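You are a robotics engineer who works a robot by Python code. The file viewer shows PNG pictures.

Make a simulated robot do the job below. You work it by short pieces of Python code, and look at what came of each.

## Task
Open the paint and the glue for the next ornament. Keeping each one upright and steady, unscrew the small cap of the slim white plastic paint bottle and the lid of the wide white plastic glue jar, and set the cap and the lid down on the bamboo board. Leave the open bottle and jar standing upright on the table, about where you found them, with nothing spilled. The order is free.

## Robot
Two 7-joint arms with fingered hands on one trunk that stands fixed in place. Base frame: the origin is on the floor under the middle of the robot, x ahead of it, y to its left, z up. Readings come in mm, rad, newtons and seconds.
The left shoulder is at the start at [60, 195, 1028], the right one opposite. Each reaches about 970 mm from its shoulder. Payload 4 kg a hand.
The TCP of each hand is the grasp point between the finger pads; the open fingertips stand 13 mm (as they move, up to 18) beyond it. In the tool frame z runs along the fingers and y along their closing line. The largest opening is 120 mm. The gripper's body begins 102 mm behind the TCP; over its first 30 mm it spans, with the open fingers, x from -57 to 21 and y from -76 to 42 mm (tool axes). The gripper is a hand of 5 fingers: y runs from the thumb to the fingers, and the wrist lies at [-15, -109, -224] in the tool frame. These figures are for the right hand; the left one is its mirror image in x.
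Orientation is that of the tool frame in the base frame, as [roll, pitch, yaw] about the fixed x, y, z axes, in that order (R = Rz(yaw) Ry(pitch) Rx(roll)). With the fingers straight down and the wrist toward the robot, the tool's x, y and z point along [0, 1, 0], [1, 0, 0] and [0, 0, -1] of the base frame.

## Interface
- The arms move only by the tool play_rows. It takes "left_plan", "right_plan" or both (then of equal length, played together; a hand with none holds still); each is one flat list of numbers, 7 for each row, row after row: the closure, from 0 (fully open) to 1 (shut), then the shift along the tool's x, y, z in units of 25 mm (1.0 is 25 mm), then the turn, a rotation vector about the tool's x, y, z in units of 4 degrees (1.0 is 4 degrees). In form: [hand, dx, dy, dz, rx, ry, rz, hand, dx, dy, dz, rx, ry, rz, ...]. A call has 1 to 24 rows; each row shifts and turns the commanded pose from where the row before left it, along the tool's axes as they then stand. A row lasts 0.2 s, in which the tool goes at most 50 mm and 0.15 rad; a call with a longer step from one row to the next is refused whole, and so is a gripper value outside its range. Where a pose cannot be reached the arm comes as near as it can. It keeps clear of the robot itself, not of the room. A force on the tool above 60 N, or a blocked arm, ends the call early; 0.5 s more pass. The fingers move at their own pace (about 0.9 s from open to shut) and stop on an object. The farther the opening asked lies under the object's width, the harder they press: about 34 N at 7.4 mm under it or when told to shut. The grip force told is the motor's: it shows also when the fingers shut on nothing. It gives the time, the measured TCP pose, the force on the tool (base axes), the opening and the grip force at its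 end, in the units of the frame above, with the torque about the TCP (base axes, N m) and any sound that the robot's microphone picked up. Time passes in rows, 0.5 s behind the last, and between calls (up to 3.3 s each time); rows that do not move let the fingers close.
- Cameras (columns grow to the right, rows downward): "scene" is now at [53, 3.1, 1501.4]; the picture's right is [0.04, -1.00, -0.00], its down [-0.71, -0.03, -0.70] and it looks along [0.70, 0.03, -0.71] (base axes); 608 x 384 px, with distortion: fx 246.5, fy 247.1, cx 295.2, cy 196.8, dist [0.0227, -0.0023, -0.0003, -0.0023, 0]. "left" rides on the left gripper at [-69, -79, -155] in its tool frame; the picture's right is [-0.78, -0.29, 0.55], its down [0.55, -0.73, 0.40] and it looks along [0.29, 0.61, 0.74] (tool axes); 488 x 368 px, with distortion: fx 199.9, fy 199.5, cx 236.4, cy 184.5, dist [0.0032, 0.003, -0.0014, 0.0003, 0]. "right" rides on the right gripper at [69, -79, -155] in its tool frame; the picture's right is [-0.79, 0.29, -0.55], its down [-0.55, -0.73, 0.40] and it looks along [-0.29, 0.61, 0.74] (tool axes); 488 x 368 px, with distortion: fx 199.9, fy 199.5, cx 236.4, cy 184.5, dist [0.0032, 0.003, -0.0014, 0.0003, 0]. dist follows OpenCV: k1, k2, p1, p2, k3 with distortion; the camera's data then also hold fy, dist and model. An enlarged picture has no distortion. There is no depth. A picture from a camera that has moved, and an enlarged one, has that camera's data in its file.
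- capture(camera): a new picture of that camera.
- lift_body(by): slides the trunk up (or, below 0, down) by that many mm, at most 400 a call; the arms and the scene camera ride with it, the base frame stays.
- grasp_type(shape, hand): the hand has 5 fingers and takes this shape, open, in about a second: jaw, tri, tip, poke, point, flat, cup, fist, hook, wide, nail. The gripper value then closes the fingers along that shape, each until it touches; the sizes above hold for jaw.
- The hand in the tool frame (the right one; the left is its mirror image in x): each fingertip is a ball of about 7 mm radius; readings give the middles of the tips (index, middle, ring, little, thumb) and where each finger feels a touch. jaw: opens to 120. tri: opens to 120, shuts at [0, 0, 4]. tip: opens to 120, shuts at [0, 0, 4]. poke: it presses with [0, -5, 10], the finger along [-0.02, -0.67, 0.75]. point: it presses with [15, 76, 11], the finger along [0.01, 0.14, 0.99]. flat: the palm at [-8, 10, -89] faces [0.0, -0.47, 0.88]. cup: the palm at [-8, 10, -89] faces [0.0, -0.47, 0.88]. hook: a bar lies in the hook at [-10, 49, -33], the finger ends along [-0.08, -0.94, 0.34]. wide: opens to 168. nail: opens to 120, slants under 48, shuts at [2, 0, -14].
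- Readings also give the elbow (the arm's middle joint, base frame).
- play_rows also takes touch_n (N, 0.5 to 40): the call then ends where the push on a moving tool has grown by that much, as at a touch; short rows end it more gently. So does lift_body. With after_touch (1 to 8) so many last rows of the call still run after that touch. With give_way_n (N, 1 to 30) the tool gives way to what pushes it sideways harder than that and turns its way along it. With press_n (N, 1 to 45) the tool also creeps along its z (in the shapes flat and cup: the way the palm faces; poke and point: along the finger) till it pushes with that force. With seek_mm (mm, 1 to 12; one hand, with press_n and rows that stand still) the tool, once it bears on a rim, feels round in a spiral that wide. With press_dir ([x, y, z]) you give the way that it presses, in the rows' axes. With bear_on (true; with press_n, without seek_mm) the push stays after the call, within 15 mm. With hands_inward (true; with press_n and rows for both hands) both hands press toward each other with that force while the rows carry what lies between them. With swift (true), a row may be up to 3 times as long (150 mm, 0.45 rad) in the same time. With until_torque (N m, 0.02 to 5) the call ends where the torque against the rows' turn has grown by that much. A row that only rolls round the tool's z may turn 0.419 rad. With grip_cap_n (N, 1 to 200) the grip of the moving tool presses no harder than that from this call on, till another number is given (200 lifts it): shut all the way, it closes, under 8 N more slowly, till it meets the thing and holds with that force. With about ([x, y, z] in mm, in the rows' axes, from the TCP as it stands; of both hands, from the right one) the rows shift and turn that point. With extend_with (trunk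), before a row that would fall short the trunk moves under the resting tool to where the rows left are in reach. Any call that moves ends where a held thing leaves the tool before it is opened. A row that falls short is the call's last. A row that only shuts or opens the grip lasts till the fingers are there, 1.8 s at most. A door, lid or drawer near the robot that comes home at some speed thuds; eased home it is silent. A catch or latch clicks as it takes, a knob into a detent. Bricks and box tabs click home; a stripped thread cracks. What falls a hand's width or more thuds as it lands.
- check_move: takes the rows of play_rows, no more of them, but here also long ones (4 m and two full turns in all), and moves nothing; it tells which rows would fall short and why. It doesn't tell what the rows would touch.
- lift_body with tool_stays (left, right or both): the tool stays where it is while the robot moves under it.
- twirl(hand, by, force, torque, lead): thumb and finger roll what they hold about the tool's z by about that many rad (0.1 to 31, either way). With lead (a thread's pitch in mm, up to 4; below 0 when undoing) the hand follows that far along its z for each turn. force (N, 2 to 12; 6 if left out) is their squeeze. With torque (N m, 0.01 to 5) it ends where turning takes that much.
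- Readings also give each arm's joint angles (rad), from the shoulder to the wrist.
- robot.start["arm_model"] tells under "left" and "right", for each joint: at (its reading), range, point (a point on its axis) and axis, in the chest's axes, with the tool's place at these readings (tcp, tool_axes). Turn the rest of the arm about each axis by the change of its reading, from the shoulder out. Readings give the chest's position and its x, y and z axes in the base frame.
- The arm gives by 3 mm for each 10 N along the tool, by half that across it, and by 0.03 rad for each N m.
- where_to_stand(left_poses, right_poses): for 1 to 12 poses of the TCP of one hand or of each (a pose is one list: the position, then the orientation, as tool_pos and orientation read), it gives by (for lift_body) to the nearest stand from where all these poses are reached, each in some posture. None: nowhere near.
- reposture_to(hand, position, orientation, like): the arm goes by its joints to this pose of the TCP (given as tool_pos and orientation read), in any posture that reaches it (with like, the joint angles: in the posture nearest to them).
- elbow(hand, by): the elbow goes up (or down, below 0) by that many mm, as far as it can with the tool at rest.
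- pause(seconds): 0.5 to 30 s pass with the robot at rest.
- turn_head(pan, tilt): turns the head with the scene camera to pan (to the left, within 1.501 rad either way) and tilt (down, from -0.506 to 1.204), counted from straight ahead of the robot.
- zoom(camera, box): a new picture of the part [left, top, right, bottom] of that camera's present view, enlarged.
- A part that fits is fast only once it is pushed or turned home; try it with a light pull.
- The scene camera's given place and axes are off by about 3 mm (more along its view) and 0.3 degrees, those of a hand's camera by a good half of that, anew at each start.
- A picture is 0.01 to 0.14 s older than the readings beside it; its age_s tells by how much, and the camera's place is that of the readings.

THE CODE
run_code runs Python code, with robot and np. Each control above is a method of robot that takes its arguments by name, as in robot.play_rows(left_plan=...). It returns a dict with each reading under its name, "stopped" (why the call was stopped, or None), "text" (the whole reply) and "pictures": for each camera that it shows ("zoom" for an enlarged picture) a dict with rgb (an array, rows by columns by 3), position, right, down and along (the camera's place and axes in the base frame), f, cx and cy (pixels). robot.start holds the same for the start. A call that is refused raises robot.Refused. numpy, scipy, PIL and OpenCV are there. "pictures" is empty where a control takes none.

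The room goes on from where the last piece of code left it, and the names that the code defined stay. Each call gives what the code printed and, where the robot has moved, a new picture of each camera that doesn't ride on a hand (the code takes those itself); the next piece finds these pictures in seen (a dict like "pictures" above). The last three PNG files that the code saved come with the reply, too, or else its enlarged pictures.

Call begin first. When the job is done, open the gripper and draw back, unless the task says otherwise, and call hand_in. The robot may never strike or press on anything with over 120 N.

Request:
begin()

```text
The code runs in /workdir/runs/start0.
t: 0.0
left_tool_pos: [605.8, 174.7, 1061.6]
left_orientation: [3.142, 0.0, 1.57]
left_ft_force: [0.4, 0.0, 0.7]
left_wrist_torque: [0.0, -0.02, 0.0]
left_grip_width: 119.5
left_grip_force: 0.1
left_shape: jaw
left_fingertips: [[-5.8, 67.2, 4.5], [11.0, 67.2, 5.1], [28.2, 67.7, 0.7], [42.9, 68.7, -18.8], [0.4, -66.9, 1.7]]
left_joint angles: [-0.307, 0.159, 0.0, 1.93, -0.826, 0.646, 0.764]
left_elbow: [150.7, 284.5, 1358.4]
right_tool_pos: [543.3, -297.3, 1084.8]
right_orientation: [-3.14, 0.001, 1.572]
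right_ft_force: [0.8, -0.7, -0.4]
right_wrist_torque: [0.01, 0.0, -0.05]
right_grip_width: 119.6
right_grip_force: 0.1
right_shape: jaw
right_fingertips: [[5.2, 66.3, 4.7], [-10.7, 67.4, 4.9], [-28.0, 67.4, 0.1], [-43.2, 68.5, -17.7], [0.1, -66.7, 2.1]]
right_joint angles: [-0.007, -0.068, 0.098, 1.981, -0.567, 0.661, 0.34]
right_elbow: [70.4, -312.7, 1361.0]
trunk travel left (down, up): [-450.0, 140.0]
chest position: [1.6, 0.5, 1026.6]
chest axes: [[1.0, -0.0002, -0.0014], [0.0002, 1.0, 0.0002], [0.0014, -0.0002, 1.0]]
head pan, tilt: [0.042, 0.792]
at 0 s; pictures: scene
```

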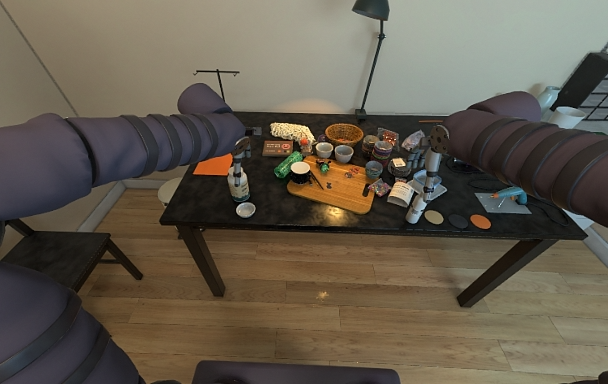

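```python
import numpy as np, json
from PIL import Image
print(robot.start.keys())
print(json.dumps(robot.start["arm_model"],default=str))
p=robot.start['pictures']['scene']
print({k:v for k,v in p.items() if k!='rgb'})
r=robot.zoom(camera='scene',box=[180,110,380,236])
Image.fromarray(r['pictures']['zoom']['rgb']).save('a.png')
print({k:v for k,v in r['pictures']['zoom'].items() if k!='rgb'}, r['pictures']['zoom']['rgb'].shape)
r=robot.zoom(camera='scene',box=[340,110,540,236])
Image.fromarray(r['pictures']['zoom']['rgb']).save('b.png')
```

```text
dict_keys(['stopped', 'text', 't', 'left_tool_pos', 'left_orientation', 'left_ft_force', 'left_wrist_torque', 'left_grip_width', 'left_grip_force', 'left_shape', 'left_fingertips', 'left_joint angles', 'left_elbow', 'right_tool_pos', 'right_orientation', 'right_ft_force', 'right_wrist_torque', 'right_grip_width', 'right_grip_force', 'right_shape', 'right_fingertips', 'right_joint angles', 'right_elbow', 'trunk travel left (down, up)', 'chest position', 'chest axes', 'head pan, tilt', 'pictures', 'arm_model'])
{"left": {"at": [-0.3077, 0.15952, 0.00087, 1.92981, -0.82606, 0.64647, 0.76445], "range": [[-2.25147, 2.25147], [-1.46608, 2.05949], [-2.56563, 2.56563], [0.03491, 2.56563], [-2.86234, 2.86234], [-2.00713, 2.00713], [-3.00197, 3.00197]], "point": [[58.8, 137.9, -155.8], [58.5, 194.9, 0.3], [74.4, 225.9, 100.1], [146.8, 285.7, 331.2], [258.3, 244.3, 321.6], [493.3, 190.6, 258.8], [535.6, 190.5, 203.0]], "axis": [[-0.0013, 0.3431, 0.9393], [0.3033, 0.8952, -0.3266], [-0.15, -0.2936, -0.9441], [0.3041, 0.8949, -0.3266], [-0.8281, 0.4178, 0.3738], [0.5524, 0.7219, 0.4169], [-0.6034, 0.0012, 0.7974]], "slides": [false, false, false, false, false, false, false], "tcp": [602.4, 175.3, 35.3], "tool_axes": [[0.0006, 1.0, -0.001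], [1.0, -0.0006, 0.002], [0.002, -0.001, -1.0]]}, "right": {"at": [-0.00716, -0.06894, 0.09756, 1.98112, -0.56636, 0.66078, 0.33947], "range": [[-2.25147, 2.25147], [-1.46608, 2.05949], [-2.56563, 2.56563], [0.03491, 2.56563], [-2.86234, 2.86234], [-2.00713, 2.00713], [-3.00197, 3.00197]], "point": [[58.8, -137.4, -155.7], [58.5, -194.4, 0.4], [51.1, -230.6, 99.4], [71.2, -312.2, 334.3], [189.8, -299.7, 336.5], [432.6, -311.5, 282.0], [474.8, -311.5, 226.2]], "axis": [[0.0013, 0.3427, -0.9395], [-0.0076, 0.9394, 0.3427], [-0.0701, -0.3423, 0.937], [-0.1047, 0.9366, 0.3344], [0.9377, 0.205, -0.2806], [-0.2662, 0.9428, -0.2006], [0.6032, 0.0005, -0.7976]], "slides": [false, false, false, false, false, false, false], "tcp": [541.6, -296.4, 58.5], "tool_axes": [[-0.0006, 1.0, 0.0002], [1.0, 0.0006, 0.0017], [0.0017, 0.0002, -1.0]]}}
{'position': array([  53. ,    3.1, 1501.4]), 'right': array([ 4.250e-02, -9.991e-01, -3.000e-04]), 'down': array([-0.7127, -0.0301, -0.7008]), 'along': array([ 0.7002,  0.03  , -0.7134]), 'f': 246.5, 'cx': 295.2, 'cy': 196.8, 'fy': 247.1, 'dist': array([ 0.0227, -0.0023, -0.0003, -0.0023,  0.    ]), 'model': 'radial', 'age_s': 0.09}
{'position': array([  53. ,    3.1, 1501.4]), 'right': array([ 4.250e-02, -9.991e-01, -3.000e-04]), 'down': array([-0.7127, -0.0301, -0.7008]), 'along': array([ 0.7002,  0.03  , -0.7134]), 'f': 753.1, 'cx': 349.0, 'cy': 264.0, 'age_s': 0.09} (384, 608, 3)
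at 0 s; pictures: a.png, b.png
```

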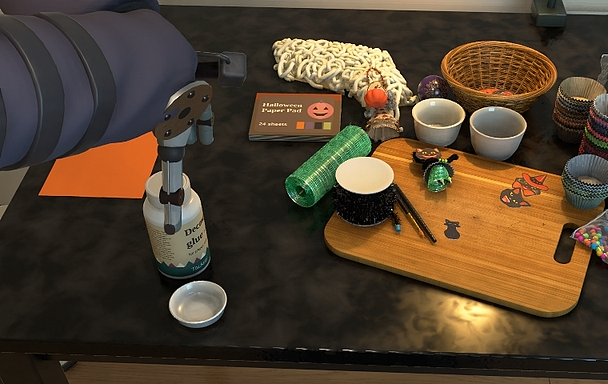

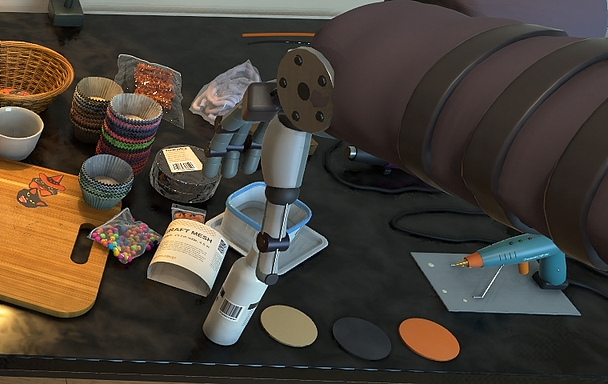

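```python
import cv2
from scipy.spatial.transform import Rotation as Rot
S={'r':robot.start}
def upd(r):
    S['r']=r if 'left_tool_pos' in r else S['r']; return r
def pose(h):
    r=S['r']; return np.array(r[h+'_tool_pos'],float), Rot.from_euler('xyz',r[h+'_orientation']).as_matrix()
def save(pic,name,scale=1):
    im=Image.fromarray(pic['rgb'])
    if scale!=1: im=im.resize((int(im.width*scale),int(im.height*scale)),Image.LANCZOS)
    im.save(name)
def ray(pic,u,v):
    K=np.array([[pic['f'],0,pic['cx']],[0,pic.get('fy',pic['f']),pic['cy']],[0,0,1.]])
    d=pic.get('dist',None)
    xy=cv2.undistortPoints(np.array([[[u,v]]],float),K,np.array(d,float) if d is not None else None)[0,0]
    w=xy[0]*np.array(pic['right'])+xy[1]*np.array(pic['down'])+np.array(pic['along'])
    return np.array(pic['position'],float), w/np.linalg.norm(w)
def onz(pic,u,v,z):
    o,w=ray(pic,u,v); return o+w*(z-o[2])/w[2]
def proj(pic,P):
    P=np.atleast_2d(np.array(P,float))-pic['position']
    c=np.stack([P@pic['right'],P@pic['down'],P@pic['along']],1)
    K=np.array([[pic['f'],0,pic['cx']],[0,pic.get('fy',pic['f']),pic['cy']],[0,0,1.]])
    d=pic.get('dist',np.zeros(5))
    return cv2.projectPoints(c,np.zeros(3),np.zeros(3),K,np.array(d,float))[0][:,0]
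def tri(rays):
    A=np.zeros((3,3));b=np.zeros(3)
    for o,w in rays:
        M=np.eye(3)-np.outer(w,w);A+=M;b+=M@o
    p=np.linalg.solve(A,b)
    return p,[float(np.linalg.norm(np.cross(p-o,w))) for o,w in rays]
def cap(c):
    return robot.capture(camera=c)['pictures'][c]
def zm(c,box):
    return robot.zoom(camera=c,box=list(box))['pictures']['zoom']
L0=cap('left');R0=cap('right')
save(L0,'a.png',2);save(R0,'b.png',2)
print({k:v for k,v in L0.items() if k!='rgb'})
```

```text
{'position': array([ 526.4,  104.3, 1215.7]), 'right': array([-0.2899, -0.7859, -0.5462]), 'down': array([-0.7357,  0.548 , -0.398 ]), 'along': array([ 0.6121,  0.2864, -0.737 ]), 'f': 199.9, 'cx': 236.4, 'cy': 184.5, 'fy': 199.5, 'dist': array([ 0.0032,  0.003 , -0.0014,  0.0003,  0.    ]), 'model': 'radial', 'age_s': 0.072}
at 0 s; pictures: a.png, b.png
```

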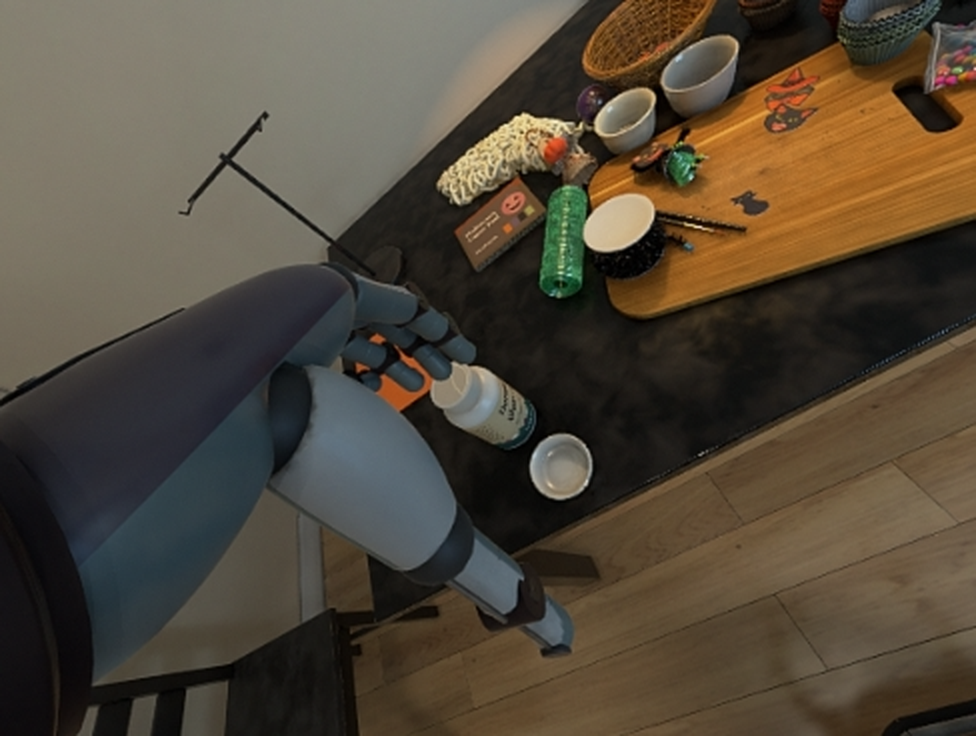

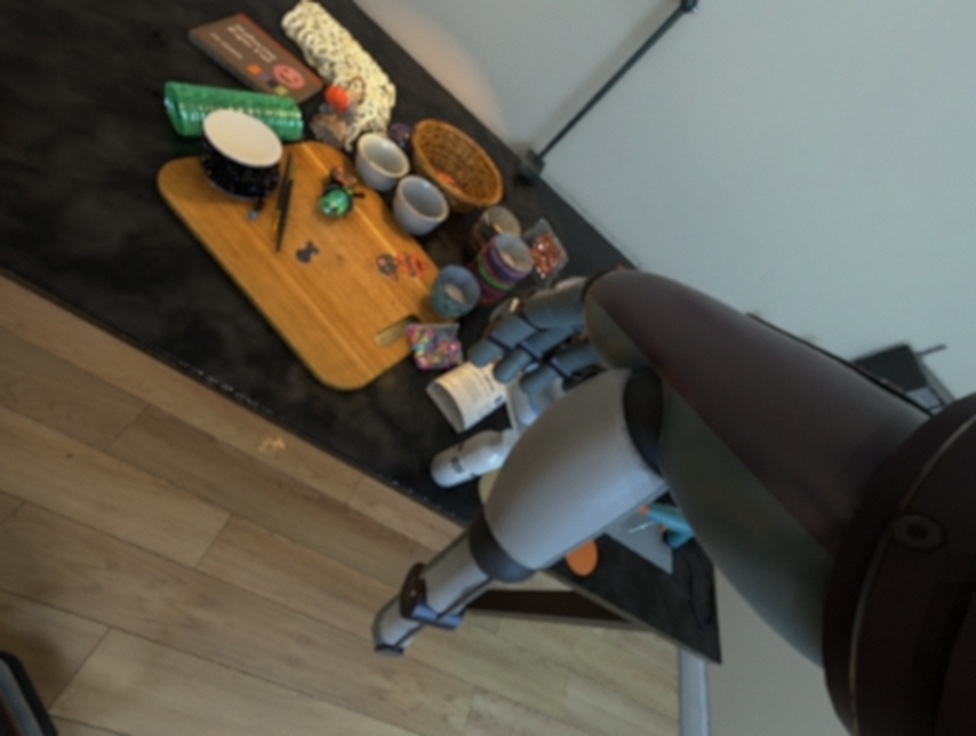

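```python
G={'left':0.,'right':0.}
def rows_between(p0,R0,p1,R1,g,step=40,astep=0.12,n=None):
    rv=Rot.from_matrix(R0.T@R1).as_rotvec()
    if n is None: n=max(1,int(np.ceil(np.linalg.norm(p1-p0)/step)),int(np.ceil(np.linalg.norm(rv)/astep)))
    out=[];R=R0.copy()
    for i in range(n):
        d=R.T@((p1-p0)/n)
        out.append([g,*(d/25),*(np.degrees(rv/n)/4)])
        R=R@Rot.from_rotvec(rv/n).as_matrix()
    return out
def flat(rows): return [float(x) for r in rows for x in r]
def brief(r,h=None):
    for hh in ([h] if h else ['left','right']):
        print(hh,'pos',r[hh+'_tool_pos'],'ori',r[hh+'_orientation'],'F',r[hh+'_ft_force'],'T',r[hh+'_wrist_torque'],'w',r[hh+'_grip_width'],'gf',r[hh+'_grip_force'])
    ex=[l for l in r['text'].split('\n') if not any(l.startswith(k) for k in ['t:','left_tool','right_tool','left_ori','right_ori','left_ft','right_ft','left_wr','right_wr','left_grip','right_grip','left_shape','right_shape','left_fingertips','right_fingertips','left_joint','right_joint','left_elbow','right_elbow','trunk travel','chest','head'])]
    print('  t',r['t'],'stopped',r['stopped'],ex)
def play(h,rows,quiet=False,**kw):
    for i in range(0,len(rows),24):
        r=upd(robot.play_rows(**{h+'_plan':flat(rows[i:i+24])},**kw))
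        G[h]=rows[min(i+23,len(rows)-1)][0]
        if r['stopped']: break
    if not quiet or r['stopped']: brief(r,h)
    return r
def move(h,p=None,R=None,g=None,step=40,astep=0.12,quiet=False,**kw):
    p0,R0=pose(h)
    p=p0 if p is None else np.array(p,float); R=R0 if R is None else R
    g=G[h] if g is None else g
    return play(h,rows_between(p0,R0,p,R,g,step,astep),quiet=quiet,**kw)
def check(h,wps):
    p0,R0=pose(h);rows=[]
    for p,R in wps:
        rows+=rows_between(p0,R0,np.array(p,float),R,G[h],n=1);p0,R0=np.array(p,float),R
    return robot.check_move(**{h+'_plan':flat(rows)})['text']
def eul(R): return [float(x) for x in Rot.from_matrix(R).as_euler('xyz')]
RD=np.array([[0,1,0],[1,0,0],[0,0,-1.]]).T
def Rz(a): return Rot.from_euler('z',a,degrees=True).as_matrix()
r=move('left',[520,400,1100]); r=move('right',[480,-520,1100])
print(r['text'])
```

```text
left pos [516.6, 401.7, 1102.8] ori [-3.14, 0.0, 1.57] F [-0.5, 0.0, 0.4] T [0.0, 0.0, 0.01] w 119.5 gf 0.0
  t 2.8 stopped None ["left joints allow a turn about the tool's z of: [1.92, -2.618]"]
right pos [479.4, -521.9, 1098.7] ori [-3.14, -0.001, 1.572] F [0.4, -0.1, 0.3] T [0.05, 0.04, -0.03] w 119.7 gf 0.0
  t 4.9 stopped None ["right joints allow a turn about the tool's z of: [2.793, -1.396]"]
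t: 4.9
left_tool_pos: [516.5, 401.2, 1103.1]
left_orientation: [-3.14, 0.0, 1.57]
left_ft_force: [-0.1, 0.1, 0.1]
left_wrist_torque: [-0.02, -0.01, -0.01]
left_grip_width: 119.5
left_grip_force: 0.0
left_shape: jaw
left_fingertips: [[-5.8, 67.2, 4.5], [11.0, 67.2, 5.1], [28.2, 67.7, 0.7], [42.9, 68.7, -18.8], [0.4, -66.9, 1.7]]
left_joint angles: [-0.105, -0.119, -0.208, 1.84, -0.342, 0.749, -0.059]
left_elbow: [56.1, 323.7, 1361.5]
right_tool_pos: [479.4, -521.9, 1098.7]
right_orientation: [-3.14, -0.001, 1.572]
right_ft_force: [0.4, -0.1, 0.3]
right_wrist_torque: [0.05, 0.04, -0.03]
right_grip_width: 119.7
right_grip_force: 0.0
right_shape: jaw
right_fingertips: [[5.2, 66.3, 4.7], [-10.7, 67.4, 4.9], [-28.0, 67.4, 0.1], [-43.2, 68.5, -17.7], [0.1, -66.7, 2.1]]
right_joint angles: [0.129, -0.052, -0.3, 1.609, -0.014, 0.862, -0.548]
right_elbow: [73.7, -326.4, 1357.7]
right joints allow a turn about the tool's z of: [2.793, -1.396]
trunk travel left (down, up): [-450.0, 140.0]
chest position: [1.2, 0.5, 1026.6]
chest axes: [[1.0, 0.0, -0.001], [0.0, 1.0, 0.0002], [0.001, -0.0002, 1.0]]
head pan, tilt: [0.042, 0.792]
at 5 s; pictures: scene
```

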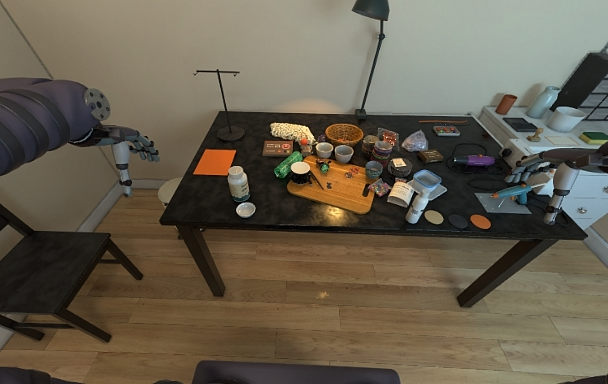

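```python
ZJ=zm('scene',[190,158,291,222]);save(ZJ,'a.png',1.6)
ZB=zm('scene',[370,168,471,232]);save(ZB,'b.png',1.6)
ZD=zm('scene',[275,140,405,222]);save(ZD,'c.png',1.6)
```

```text
at 5 s; pictures: a.png, b.png, c.png
```

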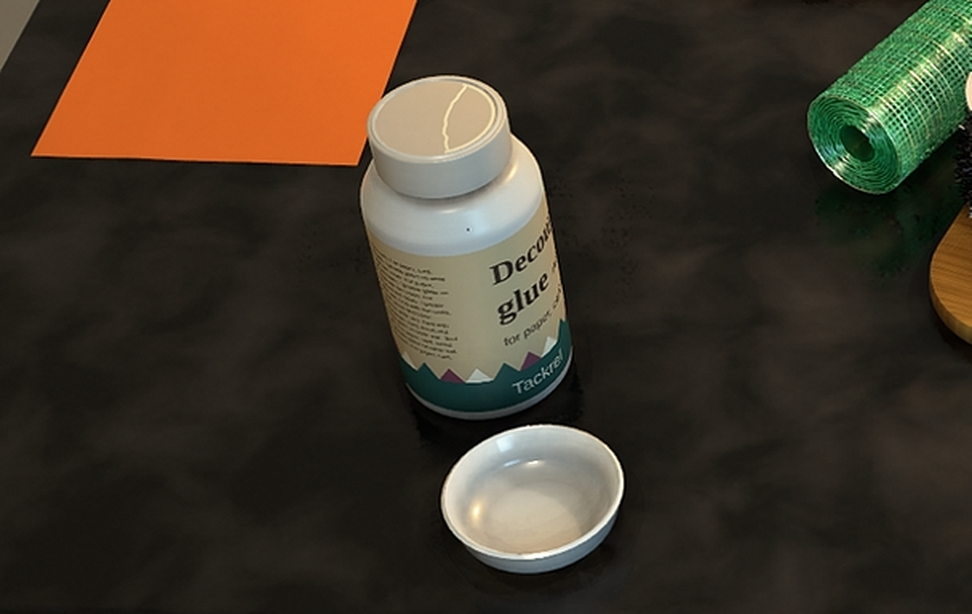

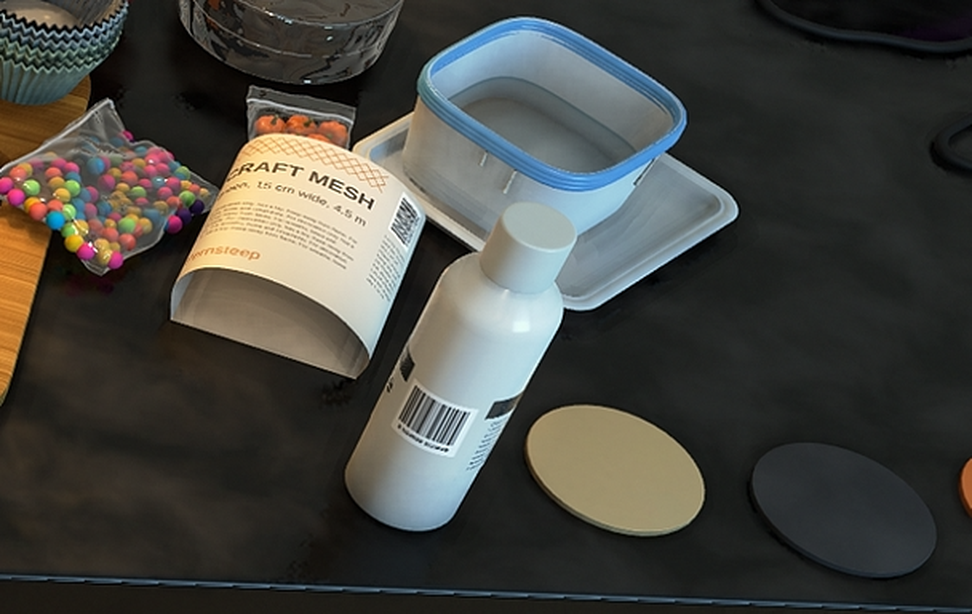

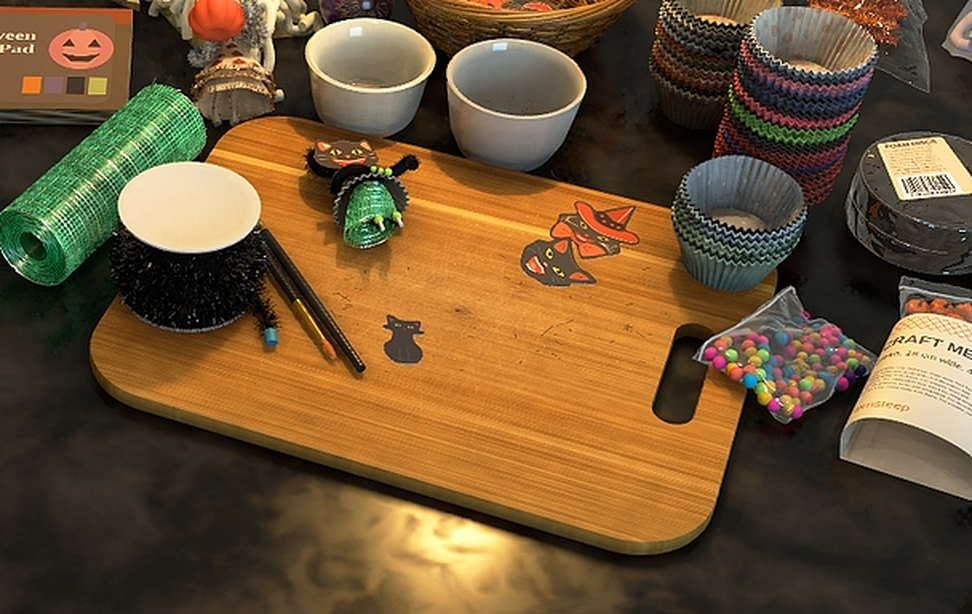

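```python
print(tri([ray(L0,375,101.5),ray(R0,153.5,126),ray(ZD,403/1.6,341/1.6)]))
L1=cap('left');R1=cap('right')
save(L1,'a.png',2);save(R1,'b.png',2)
for z in [740,750,760]:
    print(z,onz(ZJ,487/1.6,365/1.6,z),onz(ZB,403/1.6,490/1.6,z))
```

```text
(array([ 857.31231548, -116.17325428,  767.4647475 ]), [7.604595360101882, 1.1087706848828704, 8.55736085122075])
740 [794.67160149 271.05151438 740.        ] [ 696.05302663 -431.57816539  740.        ]
750 [784.92282816 267.53363266 750.        ] [ 687.59948018 -425.86791893  750.        ]
760 [775.17405483 264.01575094 760.        ] [ 679.14593373 -420.15767247  760.        ]
at 5 s; pictures: a.png, b.png
```

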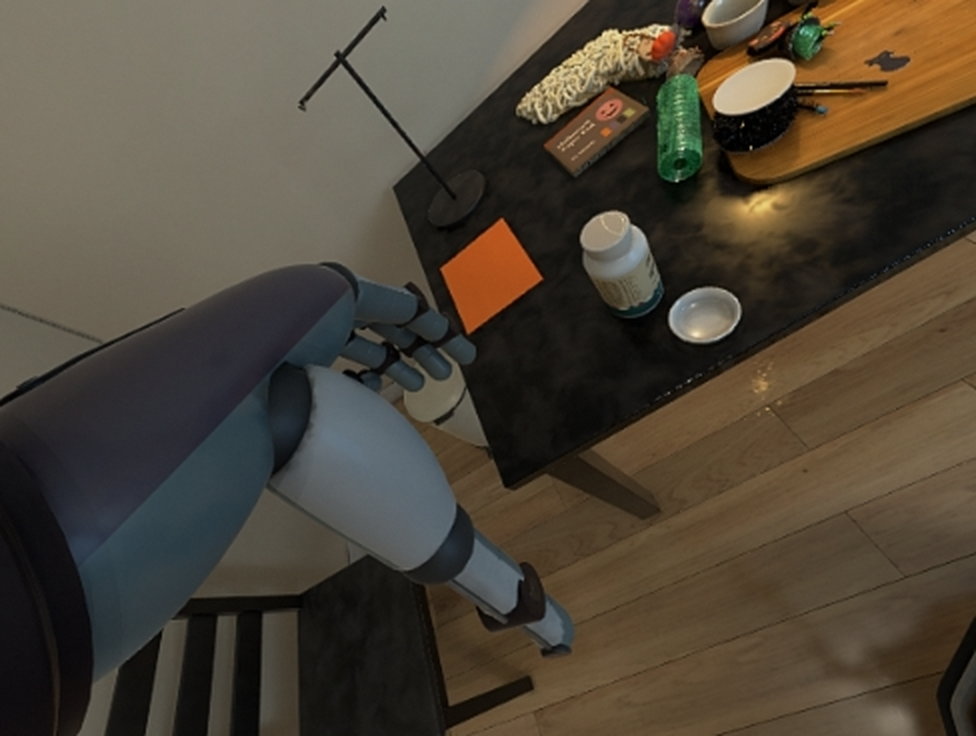

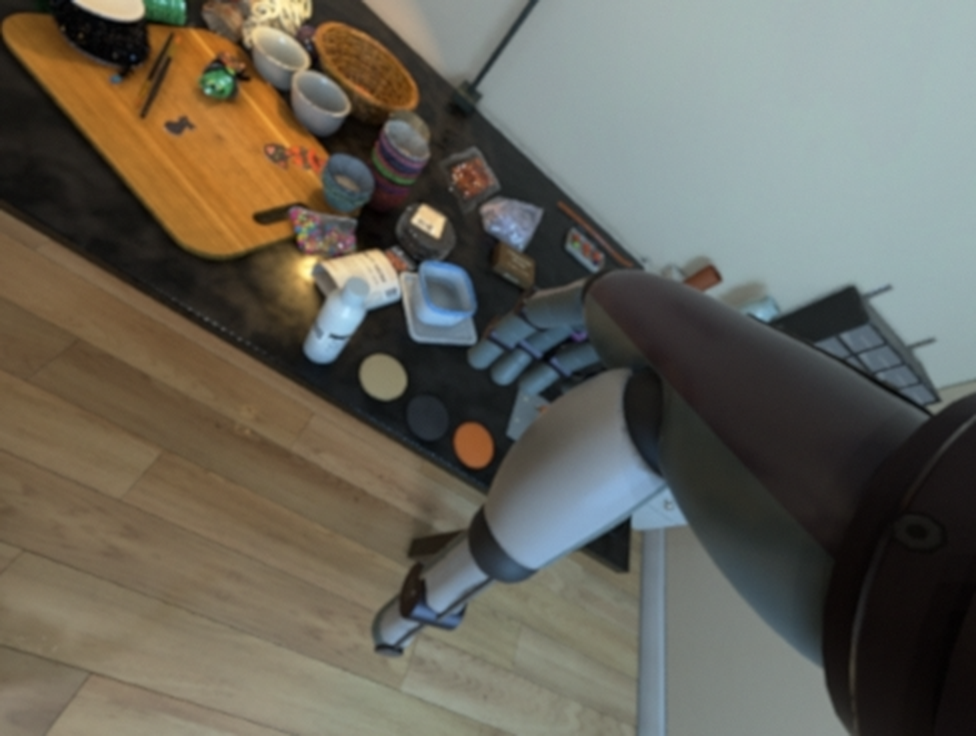

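```python
ZL=zm('left',[250,85,383,185]);save(ZL,'a.png',2)
ZR=zm('right',[110,105,243,205]);save(ZR,'b.png',2)
for p in (ZL,ZR,ZD): print({k:v for k,v in p.items() if k!='rgb'},p['rgb'].shape)
print(tri([ray(L1,887/2,61/2),ray(R1,179/2,126/2),ray(ZD,403/1.6,341/1.6)]))
print(tri([ray(L1,887/2,61/2),ray(R1,179/2,126/2),ray(L0,375,101.5),ray(R0,153.5,126)]))
```

```text
{'position': array([ 438.2,  332.9, 1258.6]), 'right': array([-0.2925, -0.7843, -0.5472]), 'down': array([-0.7351,  0.5504, -0.3959]), 'along': array([ 0.6116,  0.2864, -0.7375]), 'f': 735.9, 'cx': -49.9, 'cy': 367.8, 'age_s': 0.095} (372, 488, 3)
{'position': array([ 399.8, -453. , 1254.8]), 'right': array([ 0.2917, -0.7854,  0.5459]), 'down': array([-0.7368, -0.5485, -0.3953]), 'along': array([ 0.6099, -0.287 , -0.7387]), 'f': 734.0, 'cx': 463.5, 'cy': 294.1, 'age_s': 0.081} (372, 488, 3)
{'position': array([  52.4,    3.2, 1501.4]), 'right': array([ 4.270e-02, -9.991e-01, -3.000e-04]), 'down': array([-0.7125, -0.0302, -0.7011]), 'along': array([ 0.7004,  0.0301, -0.7131]), 'f': 1154.6, 'cx': 94.3, 'cy': 265.4, 'age_s': 0.08} (384, 608, 3)
(array([ 856.74026814, -115.68219632,  768.40767204]), [8.592616351690541, 2.433301810447513, 8.551053271440999])
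(array([ 857.44678013, -118.96534294,  772.44336579]), [4.430335529867921, 4.2992055665181335, 2.7923220806835727, 3.00751300976631])
at 5 s; pictures: a.png, b.png
```

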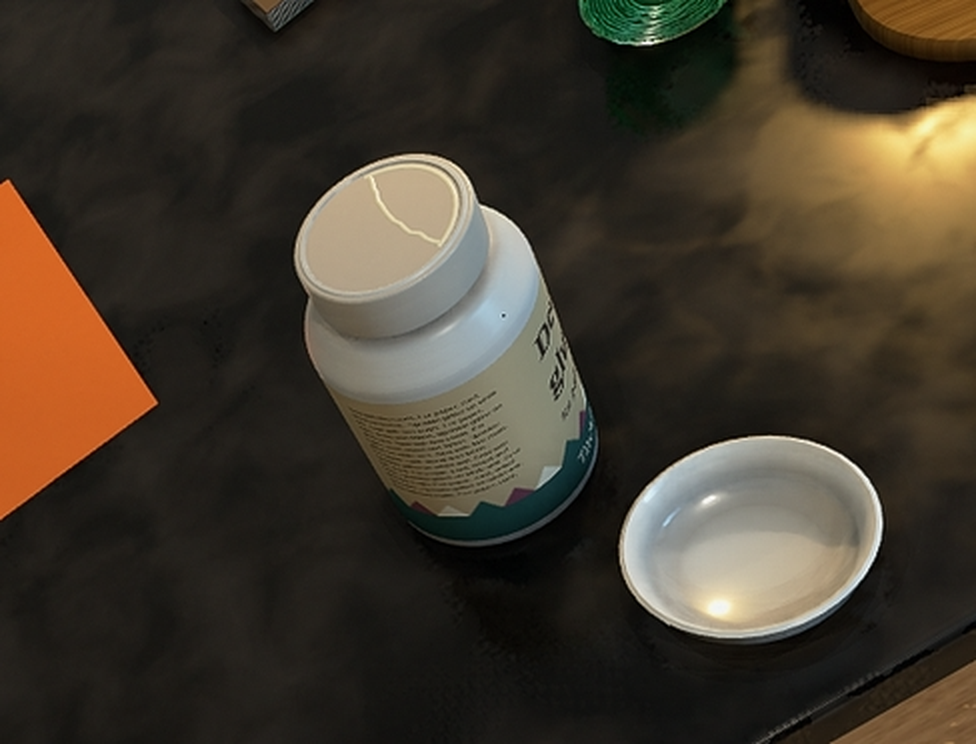

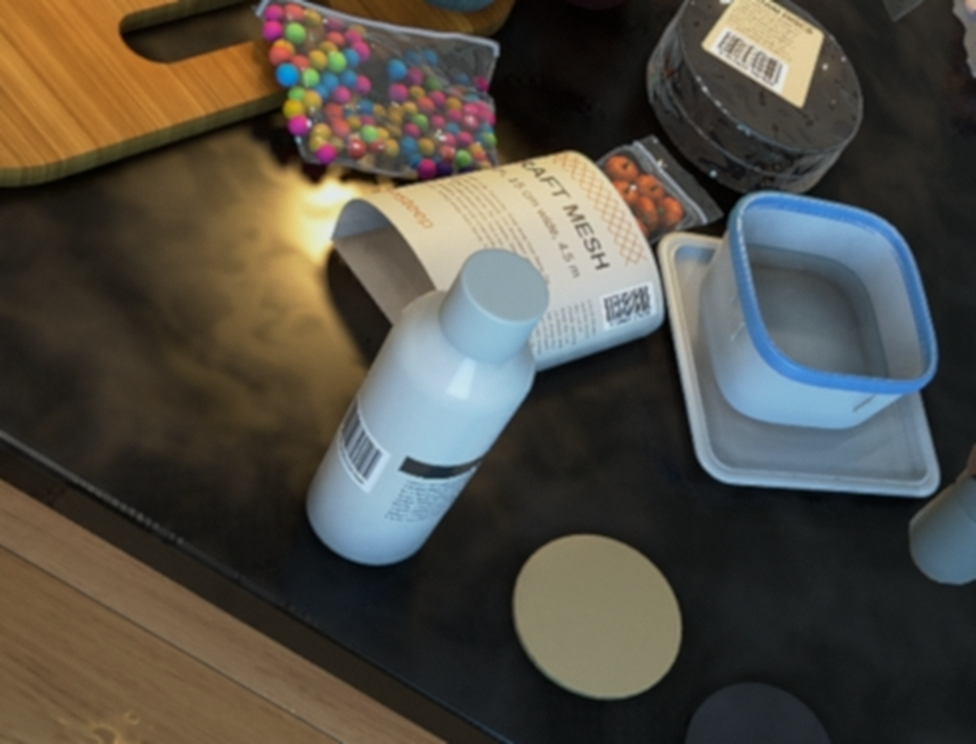

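```python
print('lid',tri([ray(ZL,384/2,226/2),ray(ZJ,436/1.6,117/1.6)]))
print('cap',tri([ray(ZR,504/2,286/2),ray(ZB,539/1.6,228/1.6)]))
print('paper',tri([ray(ZL,158/2,404/2),ray(ZJ,358/1.6,165/1.6)]))
print('disc',tri([ray(ZR,597/2,614/2),ray(ZB,615/1.6,468/1.6)]))
print('dish',tri([ray(ZL,751/2,536/2),ray(ZJ,532/1.6,491/1.6)]))
```

```text
lid (array([780.61431129, 261.37518182, 903.30207024]), [5.984069025557175, 5.984069025557092])
cap (array([ 697.92309757, -430.39137303,  892.74133336]), [2.362859418640891, 2.3628594186407383])
paper (array([912.93054956, 351.27992182, 762.81152783]), [6.675707844945891, 6.6757078449458085])
disc (array([ 715.1333901 , -524.85567491,  737.59922315]), [1.065563102849147, 1.0655631028491852])
dish (array([689.51904161, 221.66928064, 783.27988212]), [6.302834326388443, 6.302834326388343])
at 5 s; pictures: none, as the robot has not moved
```

```python
from scipy.optimize import least_squares
AM=robot.start['arm_model']
def fk(h,q,chest=None,allp=False):
    m=AM[h]; R=np.eye(3); t=np.zeros(3); pts=[]
    for i in range(7):
        a=np.array(m['axis'][i]);a=a/np.linalg.norm(a);p=np.array(m['point'][i])
        pts.append(R@p+t)
        Ri=Rot.from_rotvec(a*(q[i]-m['at'][i])).as_matrix()
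        t=R@(p-Ri@p)+t; R=R@Ri
    c=np.array(S['r']['chest position'] if chest is None else chest,float)
    P=R@np.array(m['tcp'])+t+c; RR=R@np.array(m['tool_axes']).T
    if allp: return P,RR,np.array(pts)+c
    return P,RR
def ik(h,p,R,q0=None,chest=None,w=0.3):
    m=AM[h]; lo,hi=np.array(m['range']).T
    q0=np.array(S['r'][h+'_joint angles'] if q0 is None else q0,float)
    def f(q):
        P,RR=fk(h,q,chest)
        return np.r_[P-p,200*Rot.from_matrix(RR@R.T).as_rotvec(),w*(q-q0)]
    s=least_squares(f,np.clip(q0,lo+.06,hi-.06),bounds=(lo+.05,hi-.05))
    return s.x,np.linalg.norm(s.fun[:6])
for h in ['left','right']:
    print(fk(h,S['r'][h+'_joint angles'])[0],pose(h)[0])
def side(h,head,tilt=0):
    a=np.radians(head);t=np.radians(tilt)
    z=np.array([np.cos(a)*np.cos(t),np.sin(a)*np.cos(t),-np.sin(t)])
    up=np.array([np.cos(a)*np.sin(t),np.sin(a)*np.sin(t),np.cos(t)])
    x=up if h=='right' else -up
    return np.array([x,np.cross(z,x),z]).T
# top view map
SC=cap('scene')
def topmap(pics,z,x0,x1,y0,y1,s=1):
    xs=np.arange(x1,x0,-1/s);ys=np.arange(y1,y0,-1/s)
    X,Y=np.meshgrid(xs,ys,indexing='ij');P=np.stack([X,Y,np.full_like(X,z)],-1).reshape(-1,3)
    out=np.zeros(X.shape+(3,),np.uint8)
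    for pic in pics:
        uv=proj(pic,P).reshape(X.shape+(2,)).astype(np.float32)
        im=cv2.remap(pic['rgb'],uv[...,0],uv[...,1],cv2.INTER_CUBIC)
        m=(uv[...,0]>0)&(uv[...,1]>0)&(uv[...,0]<pic['rgb'].shape[1]-1)&(uv[...,1]<pic['rgb'].shape[0]-1)
        out[m]=im[m]
    out=np.ascontiguousarray(out)
    for x in range(int(np.ceil(x0/50))*50,x1,50):
        r=int((x1-x)*s);cv2.line(out,(0,r),(out.shape[1],r),(0,200,255) if x%100==0 else (0,80,110),1);cv2.putText(out,str(x),(2,r-2),0,.4,(255,255,0))
    for y in range(int(np.ceil(y0/50))*50,y1,50):
        c=int((y1-y)*s);cv2.line(out,(c,0),(c,out.shape[0]),(0,200,255) if y%100==0 else (0,80,110),1)
        if y%100==0: cv2.putText(out,str(y),(c+2,12),0,.4,(255,255,0))
    return out
Z1=zm('scene',[150,120,350,246]);Z2=zm('scene',[320,120,520,246])
Image.fromarray(topmap([SC,Z1,Z2,ZD,ZJ,ZB],750,580,1150,-700,520)).save('a.png')
```

```text
[ 514.42418736  401.94010096 1103.59026532] [ 516.5  401.2 1103.1]
[ 477.90982351 -520.61637989 1099.82936671] [ 479.4 -521.9 1098.7]
at 5 s; pictures: a.png
```

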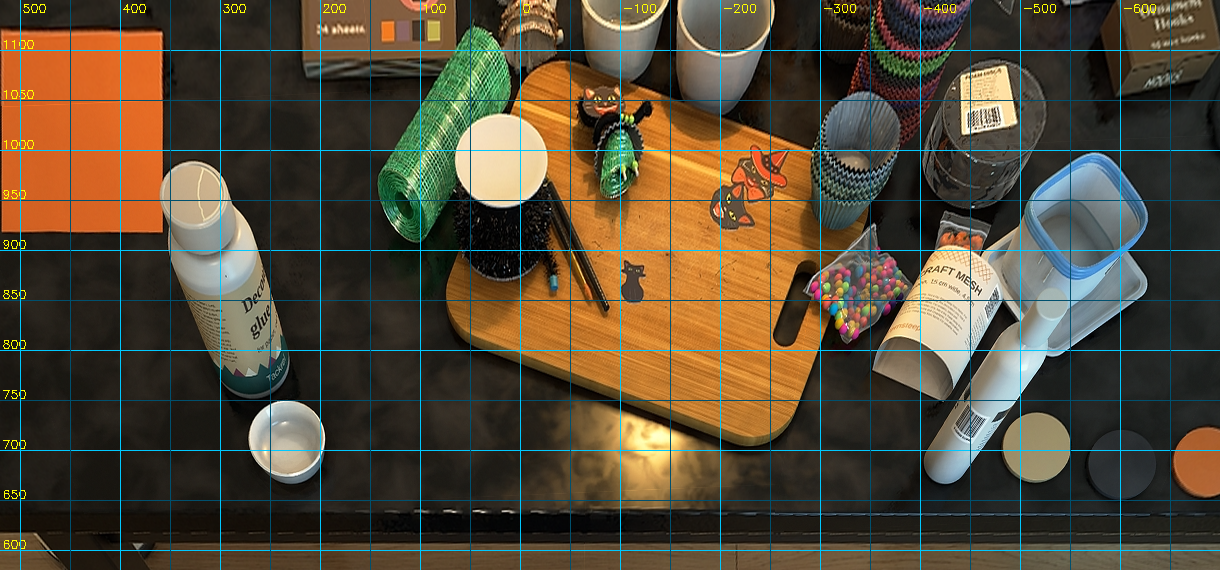

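```python
print(check('left',[([770,262,1010],RD),([770,262,1010],Rz(-50)@RD),([770,262,1010],Rz(50)@RD)]))
for yaw in [-90,-60,-30,0,30,60,90]:
    q,e=ik('left',np.array([785,263,890.]),Rz(yaw)@RD);print(yaw,q.round(2),round(e,1))
for yaw in [-90,-60,-30,0,30,60,90]:
    q,e=ik('right',np.array([695,-430,890.]),Rz(yaw)@RD);print(yaw,q.round(2),round(e,1))
r=move('left',[770,262,1010],RD)
VJ=[zm('left',[200,160,360,281])];save(VJ[-1],'a.png',2)
```

```text
every row is in reach
left fingertips at the last pose, as now bent (base frame): [[820.0, 309.0, 1003.0], [807.0, 320.0, 1003.0], [794.0, 331.0, 1008.0], [783.0, 342.0, 1026.0], [729.0, 210.0, 1006.0]]
-90 [ 0.28  1.41  1.92  0.39 -1.57  1.71 -1.43] 27.5
-60 [ 0.23  1.13  0.56  0.51 -0.28  1.26 -1.11] 0.0
-30 [ 0.18  0.86  0.26  1.06 -0.24  0.7  -0.55] 0.0
0 [-0.14  0.81 -0.2   1.29 -0.38  0.43  0.22] 0.0
30 [-0.43  0.95 -0.62  1.28 -0.43  0.51  0.91] 0.0
60 [-0.42  1.07 -0.6   1.08 -0.54  0.9   1.46] 0.0
90 [-0.21  1.31 -0.25  0.49 -0.74  1.52  1.8 ] 0.0
-90 [-0.4   1.11 -1.02  1.17 -0.14  0.98  1.5 ] 0.0
-60 [-0.5   1.05 -1.11  1.38  0.07  0.58  0.9 ] 0.0
-30 [-0.36  0.8  -0.85  1.46  0.1   0.36  0.24] 0.0
0 [ 0.1   0.6  -0.24  1.4   0.04  0.44 -0.4 ] 0.0
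30 [ 0.38  0.69  0.08  1.14  0.18  0.81 -1.04] 0.0
60 [ 0.44  0.91  0.23  0.71  0.13  1.32 -1.44] 0.0
90 [ 0.53  1.34  1.98  0.39 -1.57  1.93 -1.61] 12.1
left pos [773.5, 261.2, 1007.9] ori [-3.14, 0.0, 1.569] F [0.0, -0.3, -0.2] T [0.02, 0.01, -0.01] w 119.5 gf 0.1
  t 7.8 stopped None ["left joints allow a turn about the tool's z of: [0.873, -1.396]"]
at 8 s; pictures: scene, a.png
```

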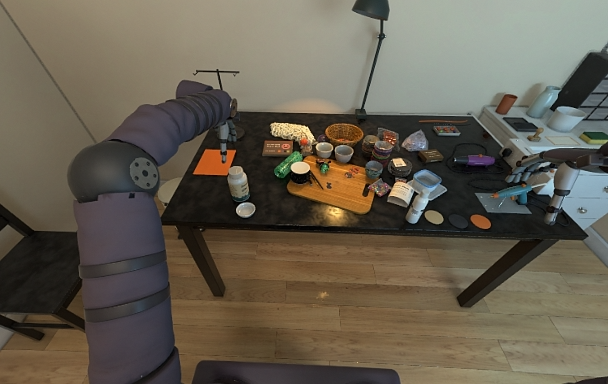

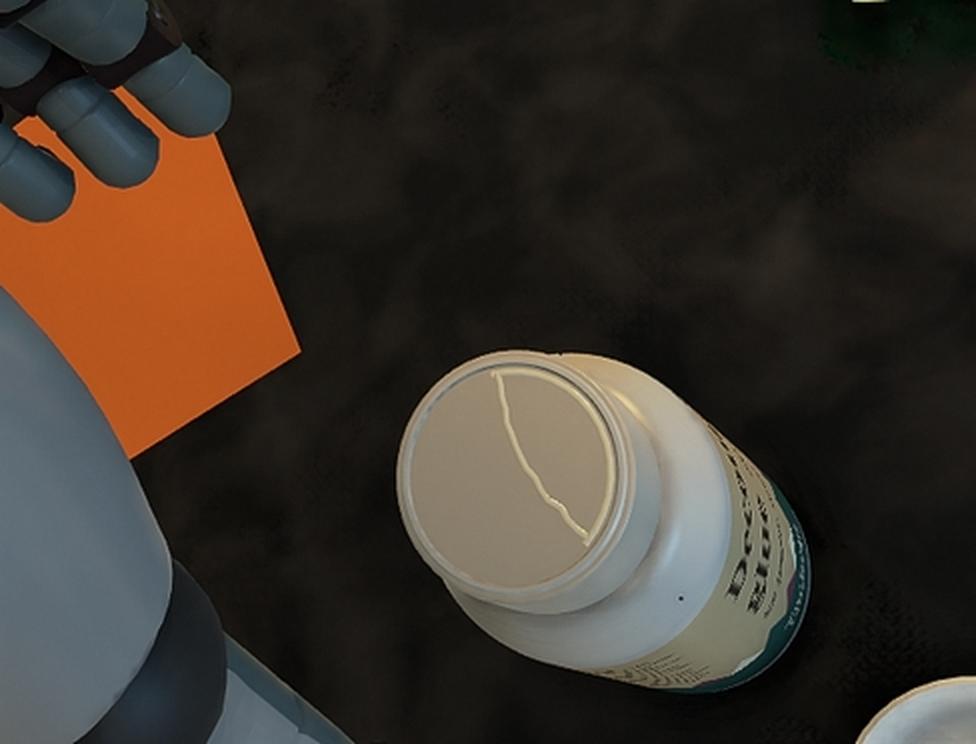

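```python
def zat(cam,P,half=80):
    c=cap(cam);u,v=proj(c,P)[0];H,W=c['rgb'].shape[:2];hh=half*H/W
    u=np.clip(u,half,W-half);v=np.clip(v,hh,H-hh)
    return zm(cam,[int(u-half),int(v-hh),int(u+half),int(v+hh)])
r=move('left',[770,262,990],Rz(65)@RD)
VJ.append(zat('left',[785,263,850]));save(VJ[-1],'b.png',2)
r=move('left',[760,262,990],Rz(-45)@RD)
VJ.append(zat('left',[785,263,850]));save(VJ[-1],'c.png',2)
```

```text
left pos [768.5, 260.8, 989.2] ori [3.136, 0.001, 2.713] F [-0.2, -1.2, 1.0] T [0.01, -0.01, -0.03] w 119.5 gf 0.0
  t 10.3 stopped None ["left joints allow a turn about the tool's z of: [2.094, -0.349]"]
left pos [759.3, 262.9, 991.3] ori [3.134, 0.008, 0.779] F [0.5, -0.5, -0.3] T [0.0, -0.01, -0.04] w 119.5 gf 0.1
  t 14.3 stopped None ["left joints allow a turn about the tool's z of: [0.349, -2.443]"]
at 14 s; pictures: scene, b.png, c.png
```

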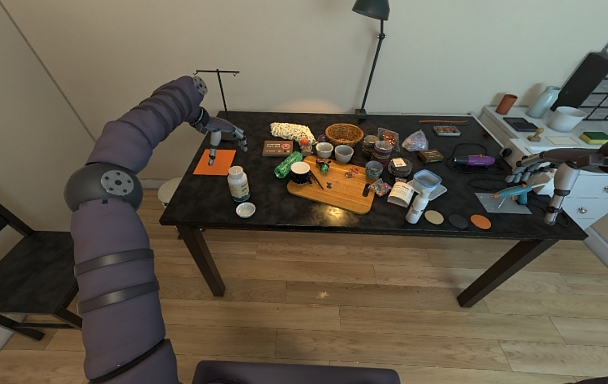

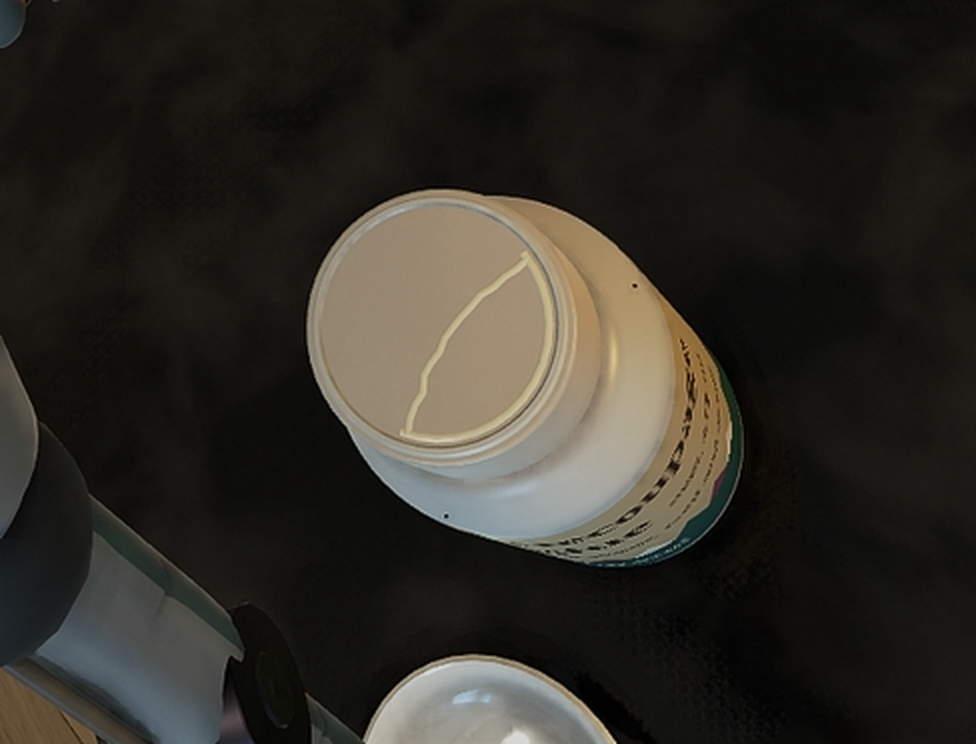

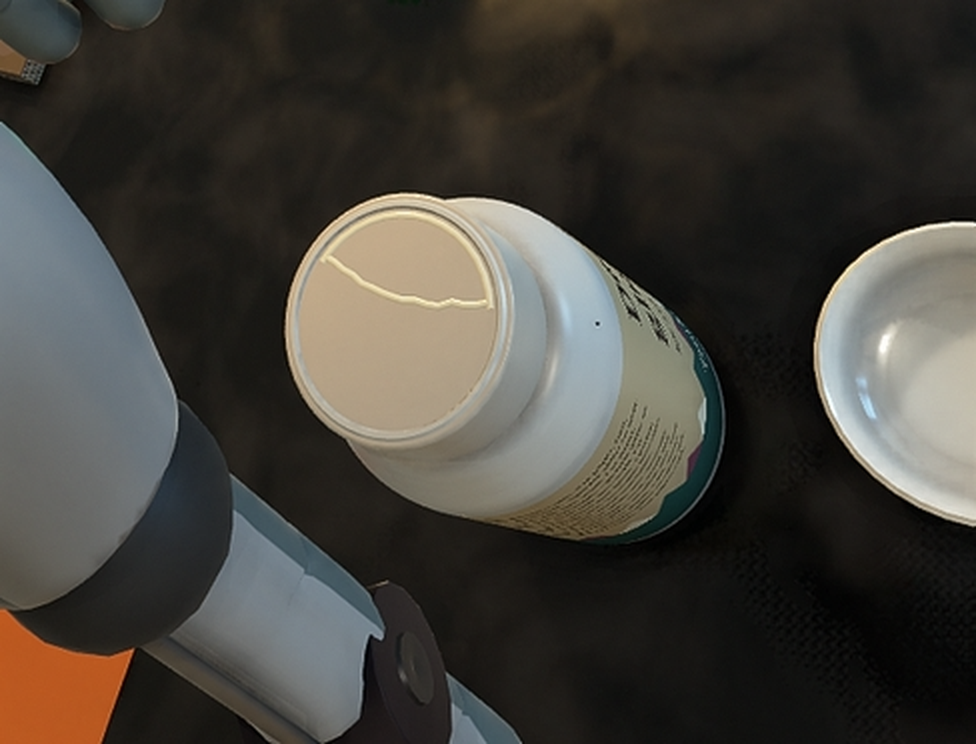

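```python
def corr(pic,e):
    # e: rotvec(3, camera axes), shift(3, camera axes)
    M=np.array([pic['right'],pic['down'],pic['along']],float).T
    M2=M@Rot.from_rotvec(e[:3]).as_matrix()
    p=dict(pic);p['right'],p['down'],p['along']=M2.T;p['position']=np.array(pic['position'])+M@e[3:]
    return p
obs=[]
def add(cam,pic,s,**pts):
    for k,(u,v) in pts.items(): obs.append((cam,pic,k,(u+.5)/s-.5,(v+.5)/s-.5))
add('left',VJ[0],2,A=(495,373),B=(587,544),dot=(681,598),paper=(301,351))
add('left',VJ[1],2,A=(525,256),B=(403,434),dot=(446,516))
add('left',VJ[2],2,A=(323,259),B=(490,305),dot=(597,323))
add('left',ZL,2,A=(371,177),B=(442,244),dot=(503,315),paper=(158,404))
add('scene',ZJ,1.6,A=(466,85),B=(446,155),dot=(468,229),paper=(358,165))
add('left',L1,2,cat=(887,61));add('left',L0,2,cat=(750,203));add('right',R0,2,cat=(307,252));add('right',R1,2,cat=(179,126));add('scene',ZD,1.6,cat=(403,341))
add('right',ZR,2,cap=(504,286),disc=(597,614));add('scene',ZB,1.6,cap=(539,228),disc=(615,468))
CAMS=['left','right','scene'];E={}
def bundle():
    names=sorted({o[2] for o in obs})
    x0=np.r_[np.zeros(18),np.concatenate([tri([ray(o[1],o[3],o[4]) for o in obs if o[2]==n])[0] for n in names])]
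    def f(x):
        res=[]
        for c,pic,k,u,v in obs:
            i=CAMS.index(c);j=18+3*names.index(k)
            res+=list((proj(corr(pic,x[6*i:6*i+6]),x[j:j+3])[0]-[u,v])/1.0)
        for i,c in enumerate(CAMS):
            k=1 if c=='scene' else .6
            res+=list(x[6*i:6*i+3]/(.005*k))+list(x[6*i+3:6*i+6]/(3*k))
        return np.array(res)
    s=least_squares(f,x0,x_scale='jac')
    for i,c in enumerate(CAMS): E[c]=s.x[6*i:6*i+6];print(c,np.degrees(E[c][:3]).round(2),E[c][3:].round(1))
    P={n:s.x[18+3*j:21+3*j] for j,n in enumerate(names)}
    for n in names: print(n,P[n].round(1))
    print('res',np.abs(s.fun[:-18]).round(1))
    return P
PT=bundle()
```

```text
left [-0.11 -0.05  0.26] [1.6 0.7 1.6]
right [ 0.11 -0.01  0.05] [ 0.1 -0.9 -0.2]
scene [0.3  0.27 0.  ] [ 0.9 -3.3 -2.4]
A [809.2 252.8 900.2]
B [766.9 251.6 900. ]
cap [ 689.9 -429.5  908.4]
cat [ 856.9 -116.4  771.9]
disc [ 704.  -519.9  761.4]
dot [755.9 245.7 869.5]
paper [920.1 349.8 760.4]
res [1.  1.3 0.6 0.7 1.2 1.2 0.7 0.  0.9 0.  0.6 0.2 0.5 0.4 0.5 1.4 0.7 0.7
 0.2 0.9 1.  0.3 0.  0.9 1.  0.  0.4 0.3 0.6 0.4 0.2 1.2 0.  0.3 0.1 0.4
 0.4 0.3 0.7 0.7 0.2 0.1 0.  0.6 0.5 0.1 0.  0.1 0.  0.2 0.  0.1 0.1 0.2]
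at 14 s; pictures: none, as the robot has not moved
```

```python
def fitc(items,z):
    P=np.array([onz(corr(pic,E[c]),(u+.5)/s-.5,(v+.5)/s-.5,z) for c,pic,s,pts in items for u,v in pts])
    s=least_squares(lambda x:np.hypot(P[:,0]-x[0],P[:,1]-x[1])-x[2],[*P[:,:2].mean(0),20]);return s.x.round(1),s.fun.round(1)
print(fitc([('left',VJ[0],2,[(397,475),(515,350),(635,470),(515,600)])],900))
print(fitc([('left',VJ[1],2,[(307,330),(440,189),(577,325),(445,466)])],900))
print(fitc([('left',VJ[2],2,[(286,330),(405,193),(516,310),(395,448)])],900))
def overlay(c,pic,circs,s=2):
    im=cv2.resize(pic['rgb'],None,fx=s,fy=s,interpolation=cv2.INTER_CUBIC);p=corr(pic,E[c]);t=np.linspace(0,2*np.pi,60)
    for x,y,z,rr in circs:
        uv=(proj(p,np.stack([x+rr*np.cos(t),y+rr*np.sin(t),z+0*t],1))+.5)*s-.5
        for a in uv: cv2.circle(im,tuple(int(round(k)) for k in a),1,(255,0,0),-1)
    return Image.fromarray(im)
cx,cy=fitc([('left',VJ[0],2,[(397,475),(515,350),(635,470),(515,600)]),('left',VJ[1],2,[(307,330),(440,189),(577,325),(445,466)]),('left',VJ[2],2,[(286,330),(405,193),(516,310),(395,448)])],900)[0][:2]
C=[(cx,cy,900,28),(cx,cy,880,28),(cx,cy,855,38),(cx,cy,762,38)]
overlay('left',ZL,C).save('a.png');overlay('left',VJ[2],C).save('b.png');overlay('scene',ZJ,C,1.6).save('c.png')
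print('dish',tri([ray(corr(ZL,E['left']),751/2,536/2),ray(corr(ZJ,E['scene']),532/1.6,491/1.6)]))
```

```text
(array([788.5, 259.2,  27.3]), array([ 0.1, -0.1,  0.1, -0.1]))
(array([787.9, 260.1,  27.5]), array([ 0., -0.,  0., -0.]))
(array([787.5, 260.2,  27.4]), array([ 0.1, -0.1,  0.1, -0.1]))
dish (array([692.0894863 , 220.06609929, 784.46603279]), [0.07673902768380564, 0.0767390276835827])
at 14 s; pictures: a.png, b.png, c.png
```

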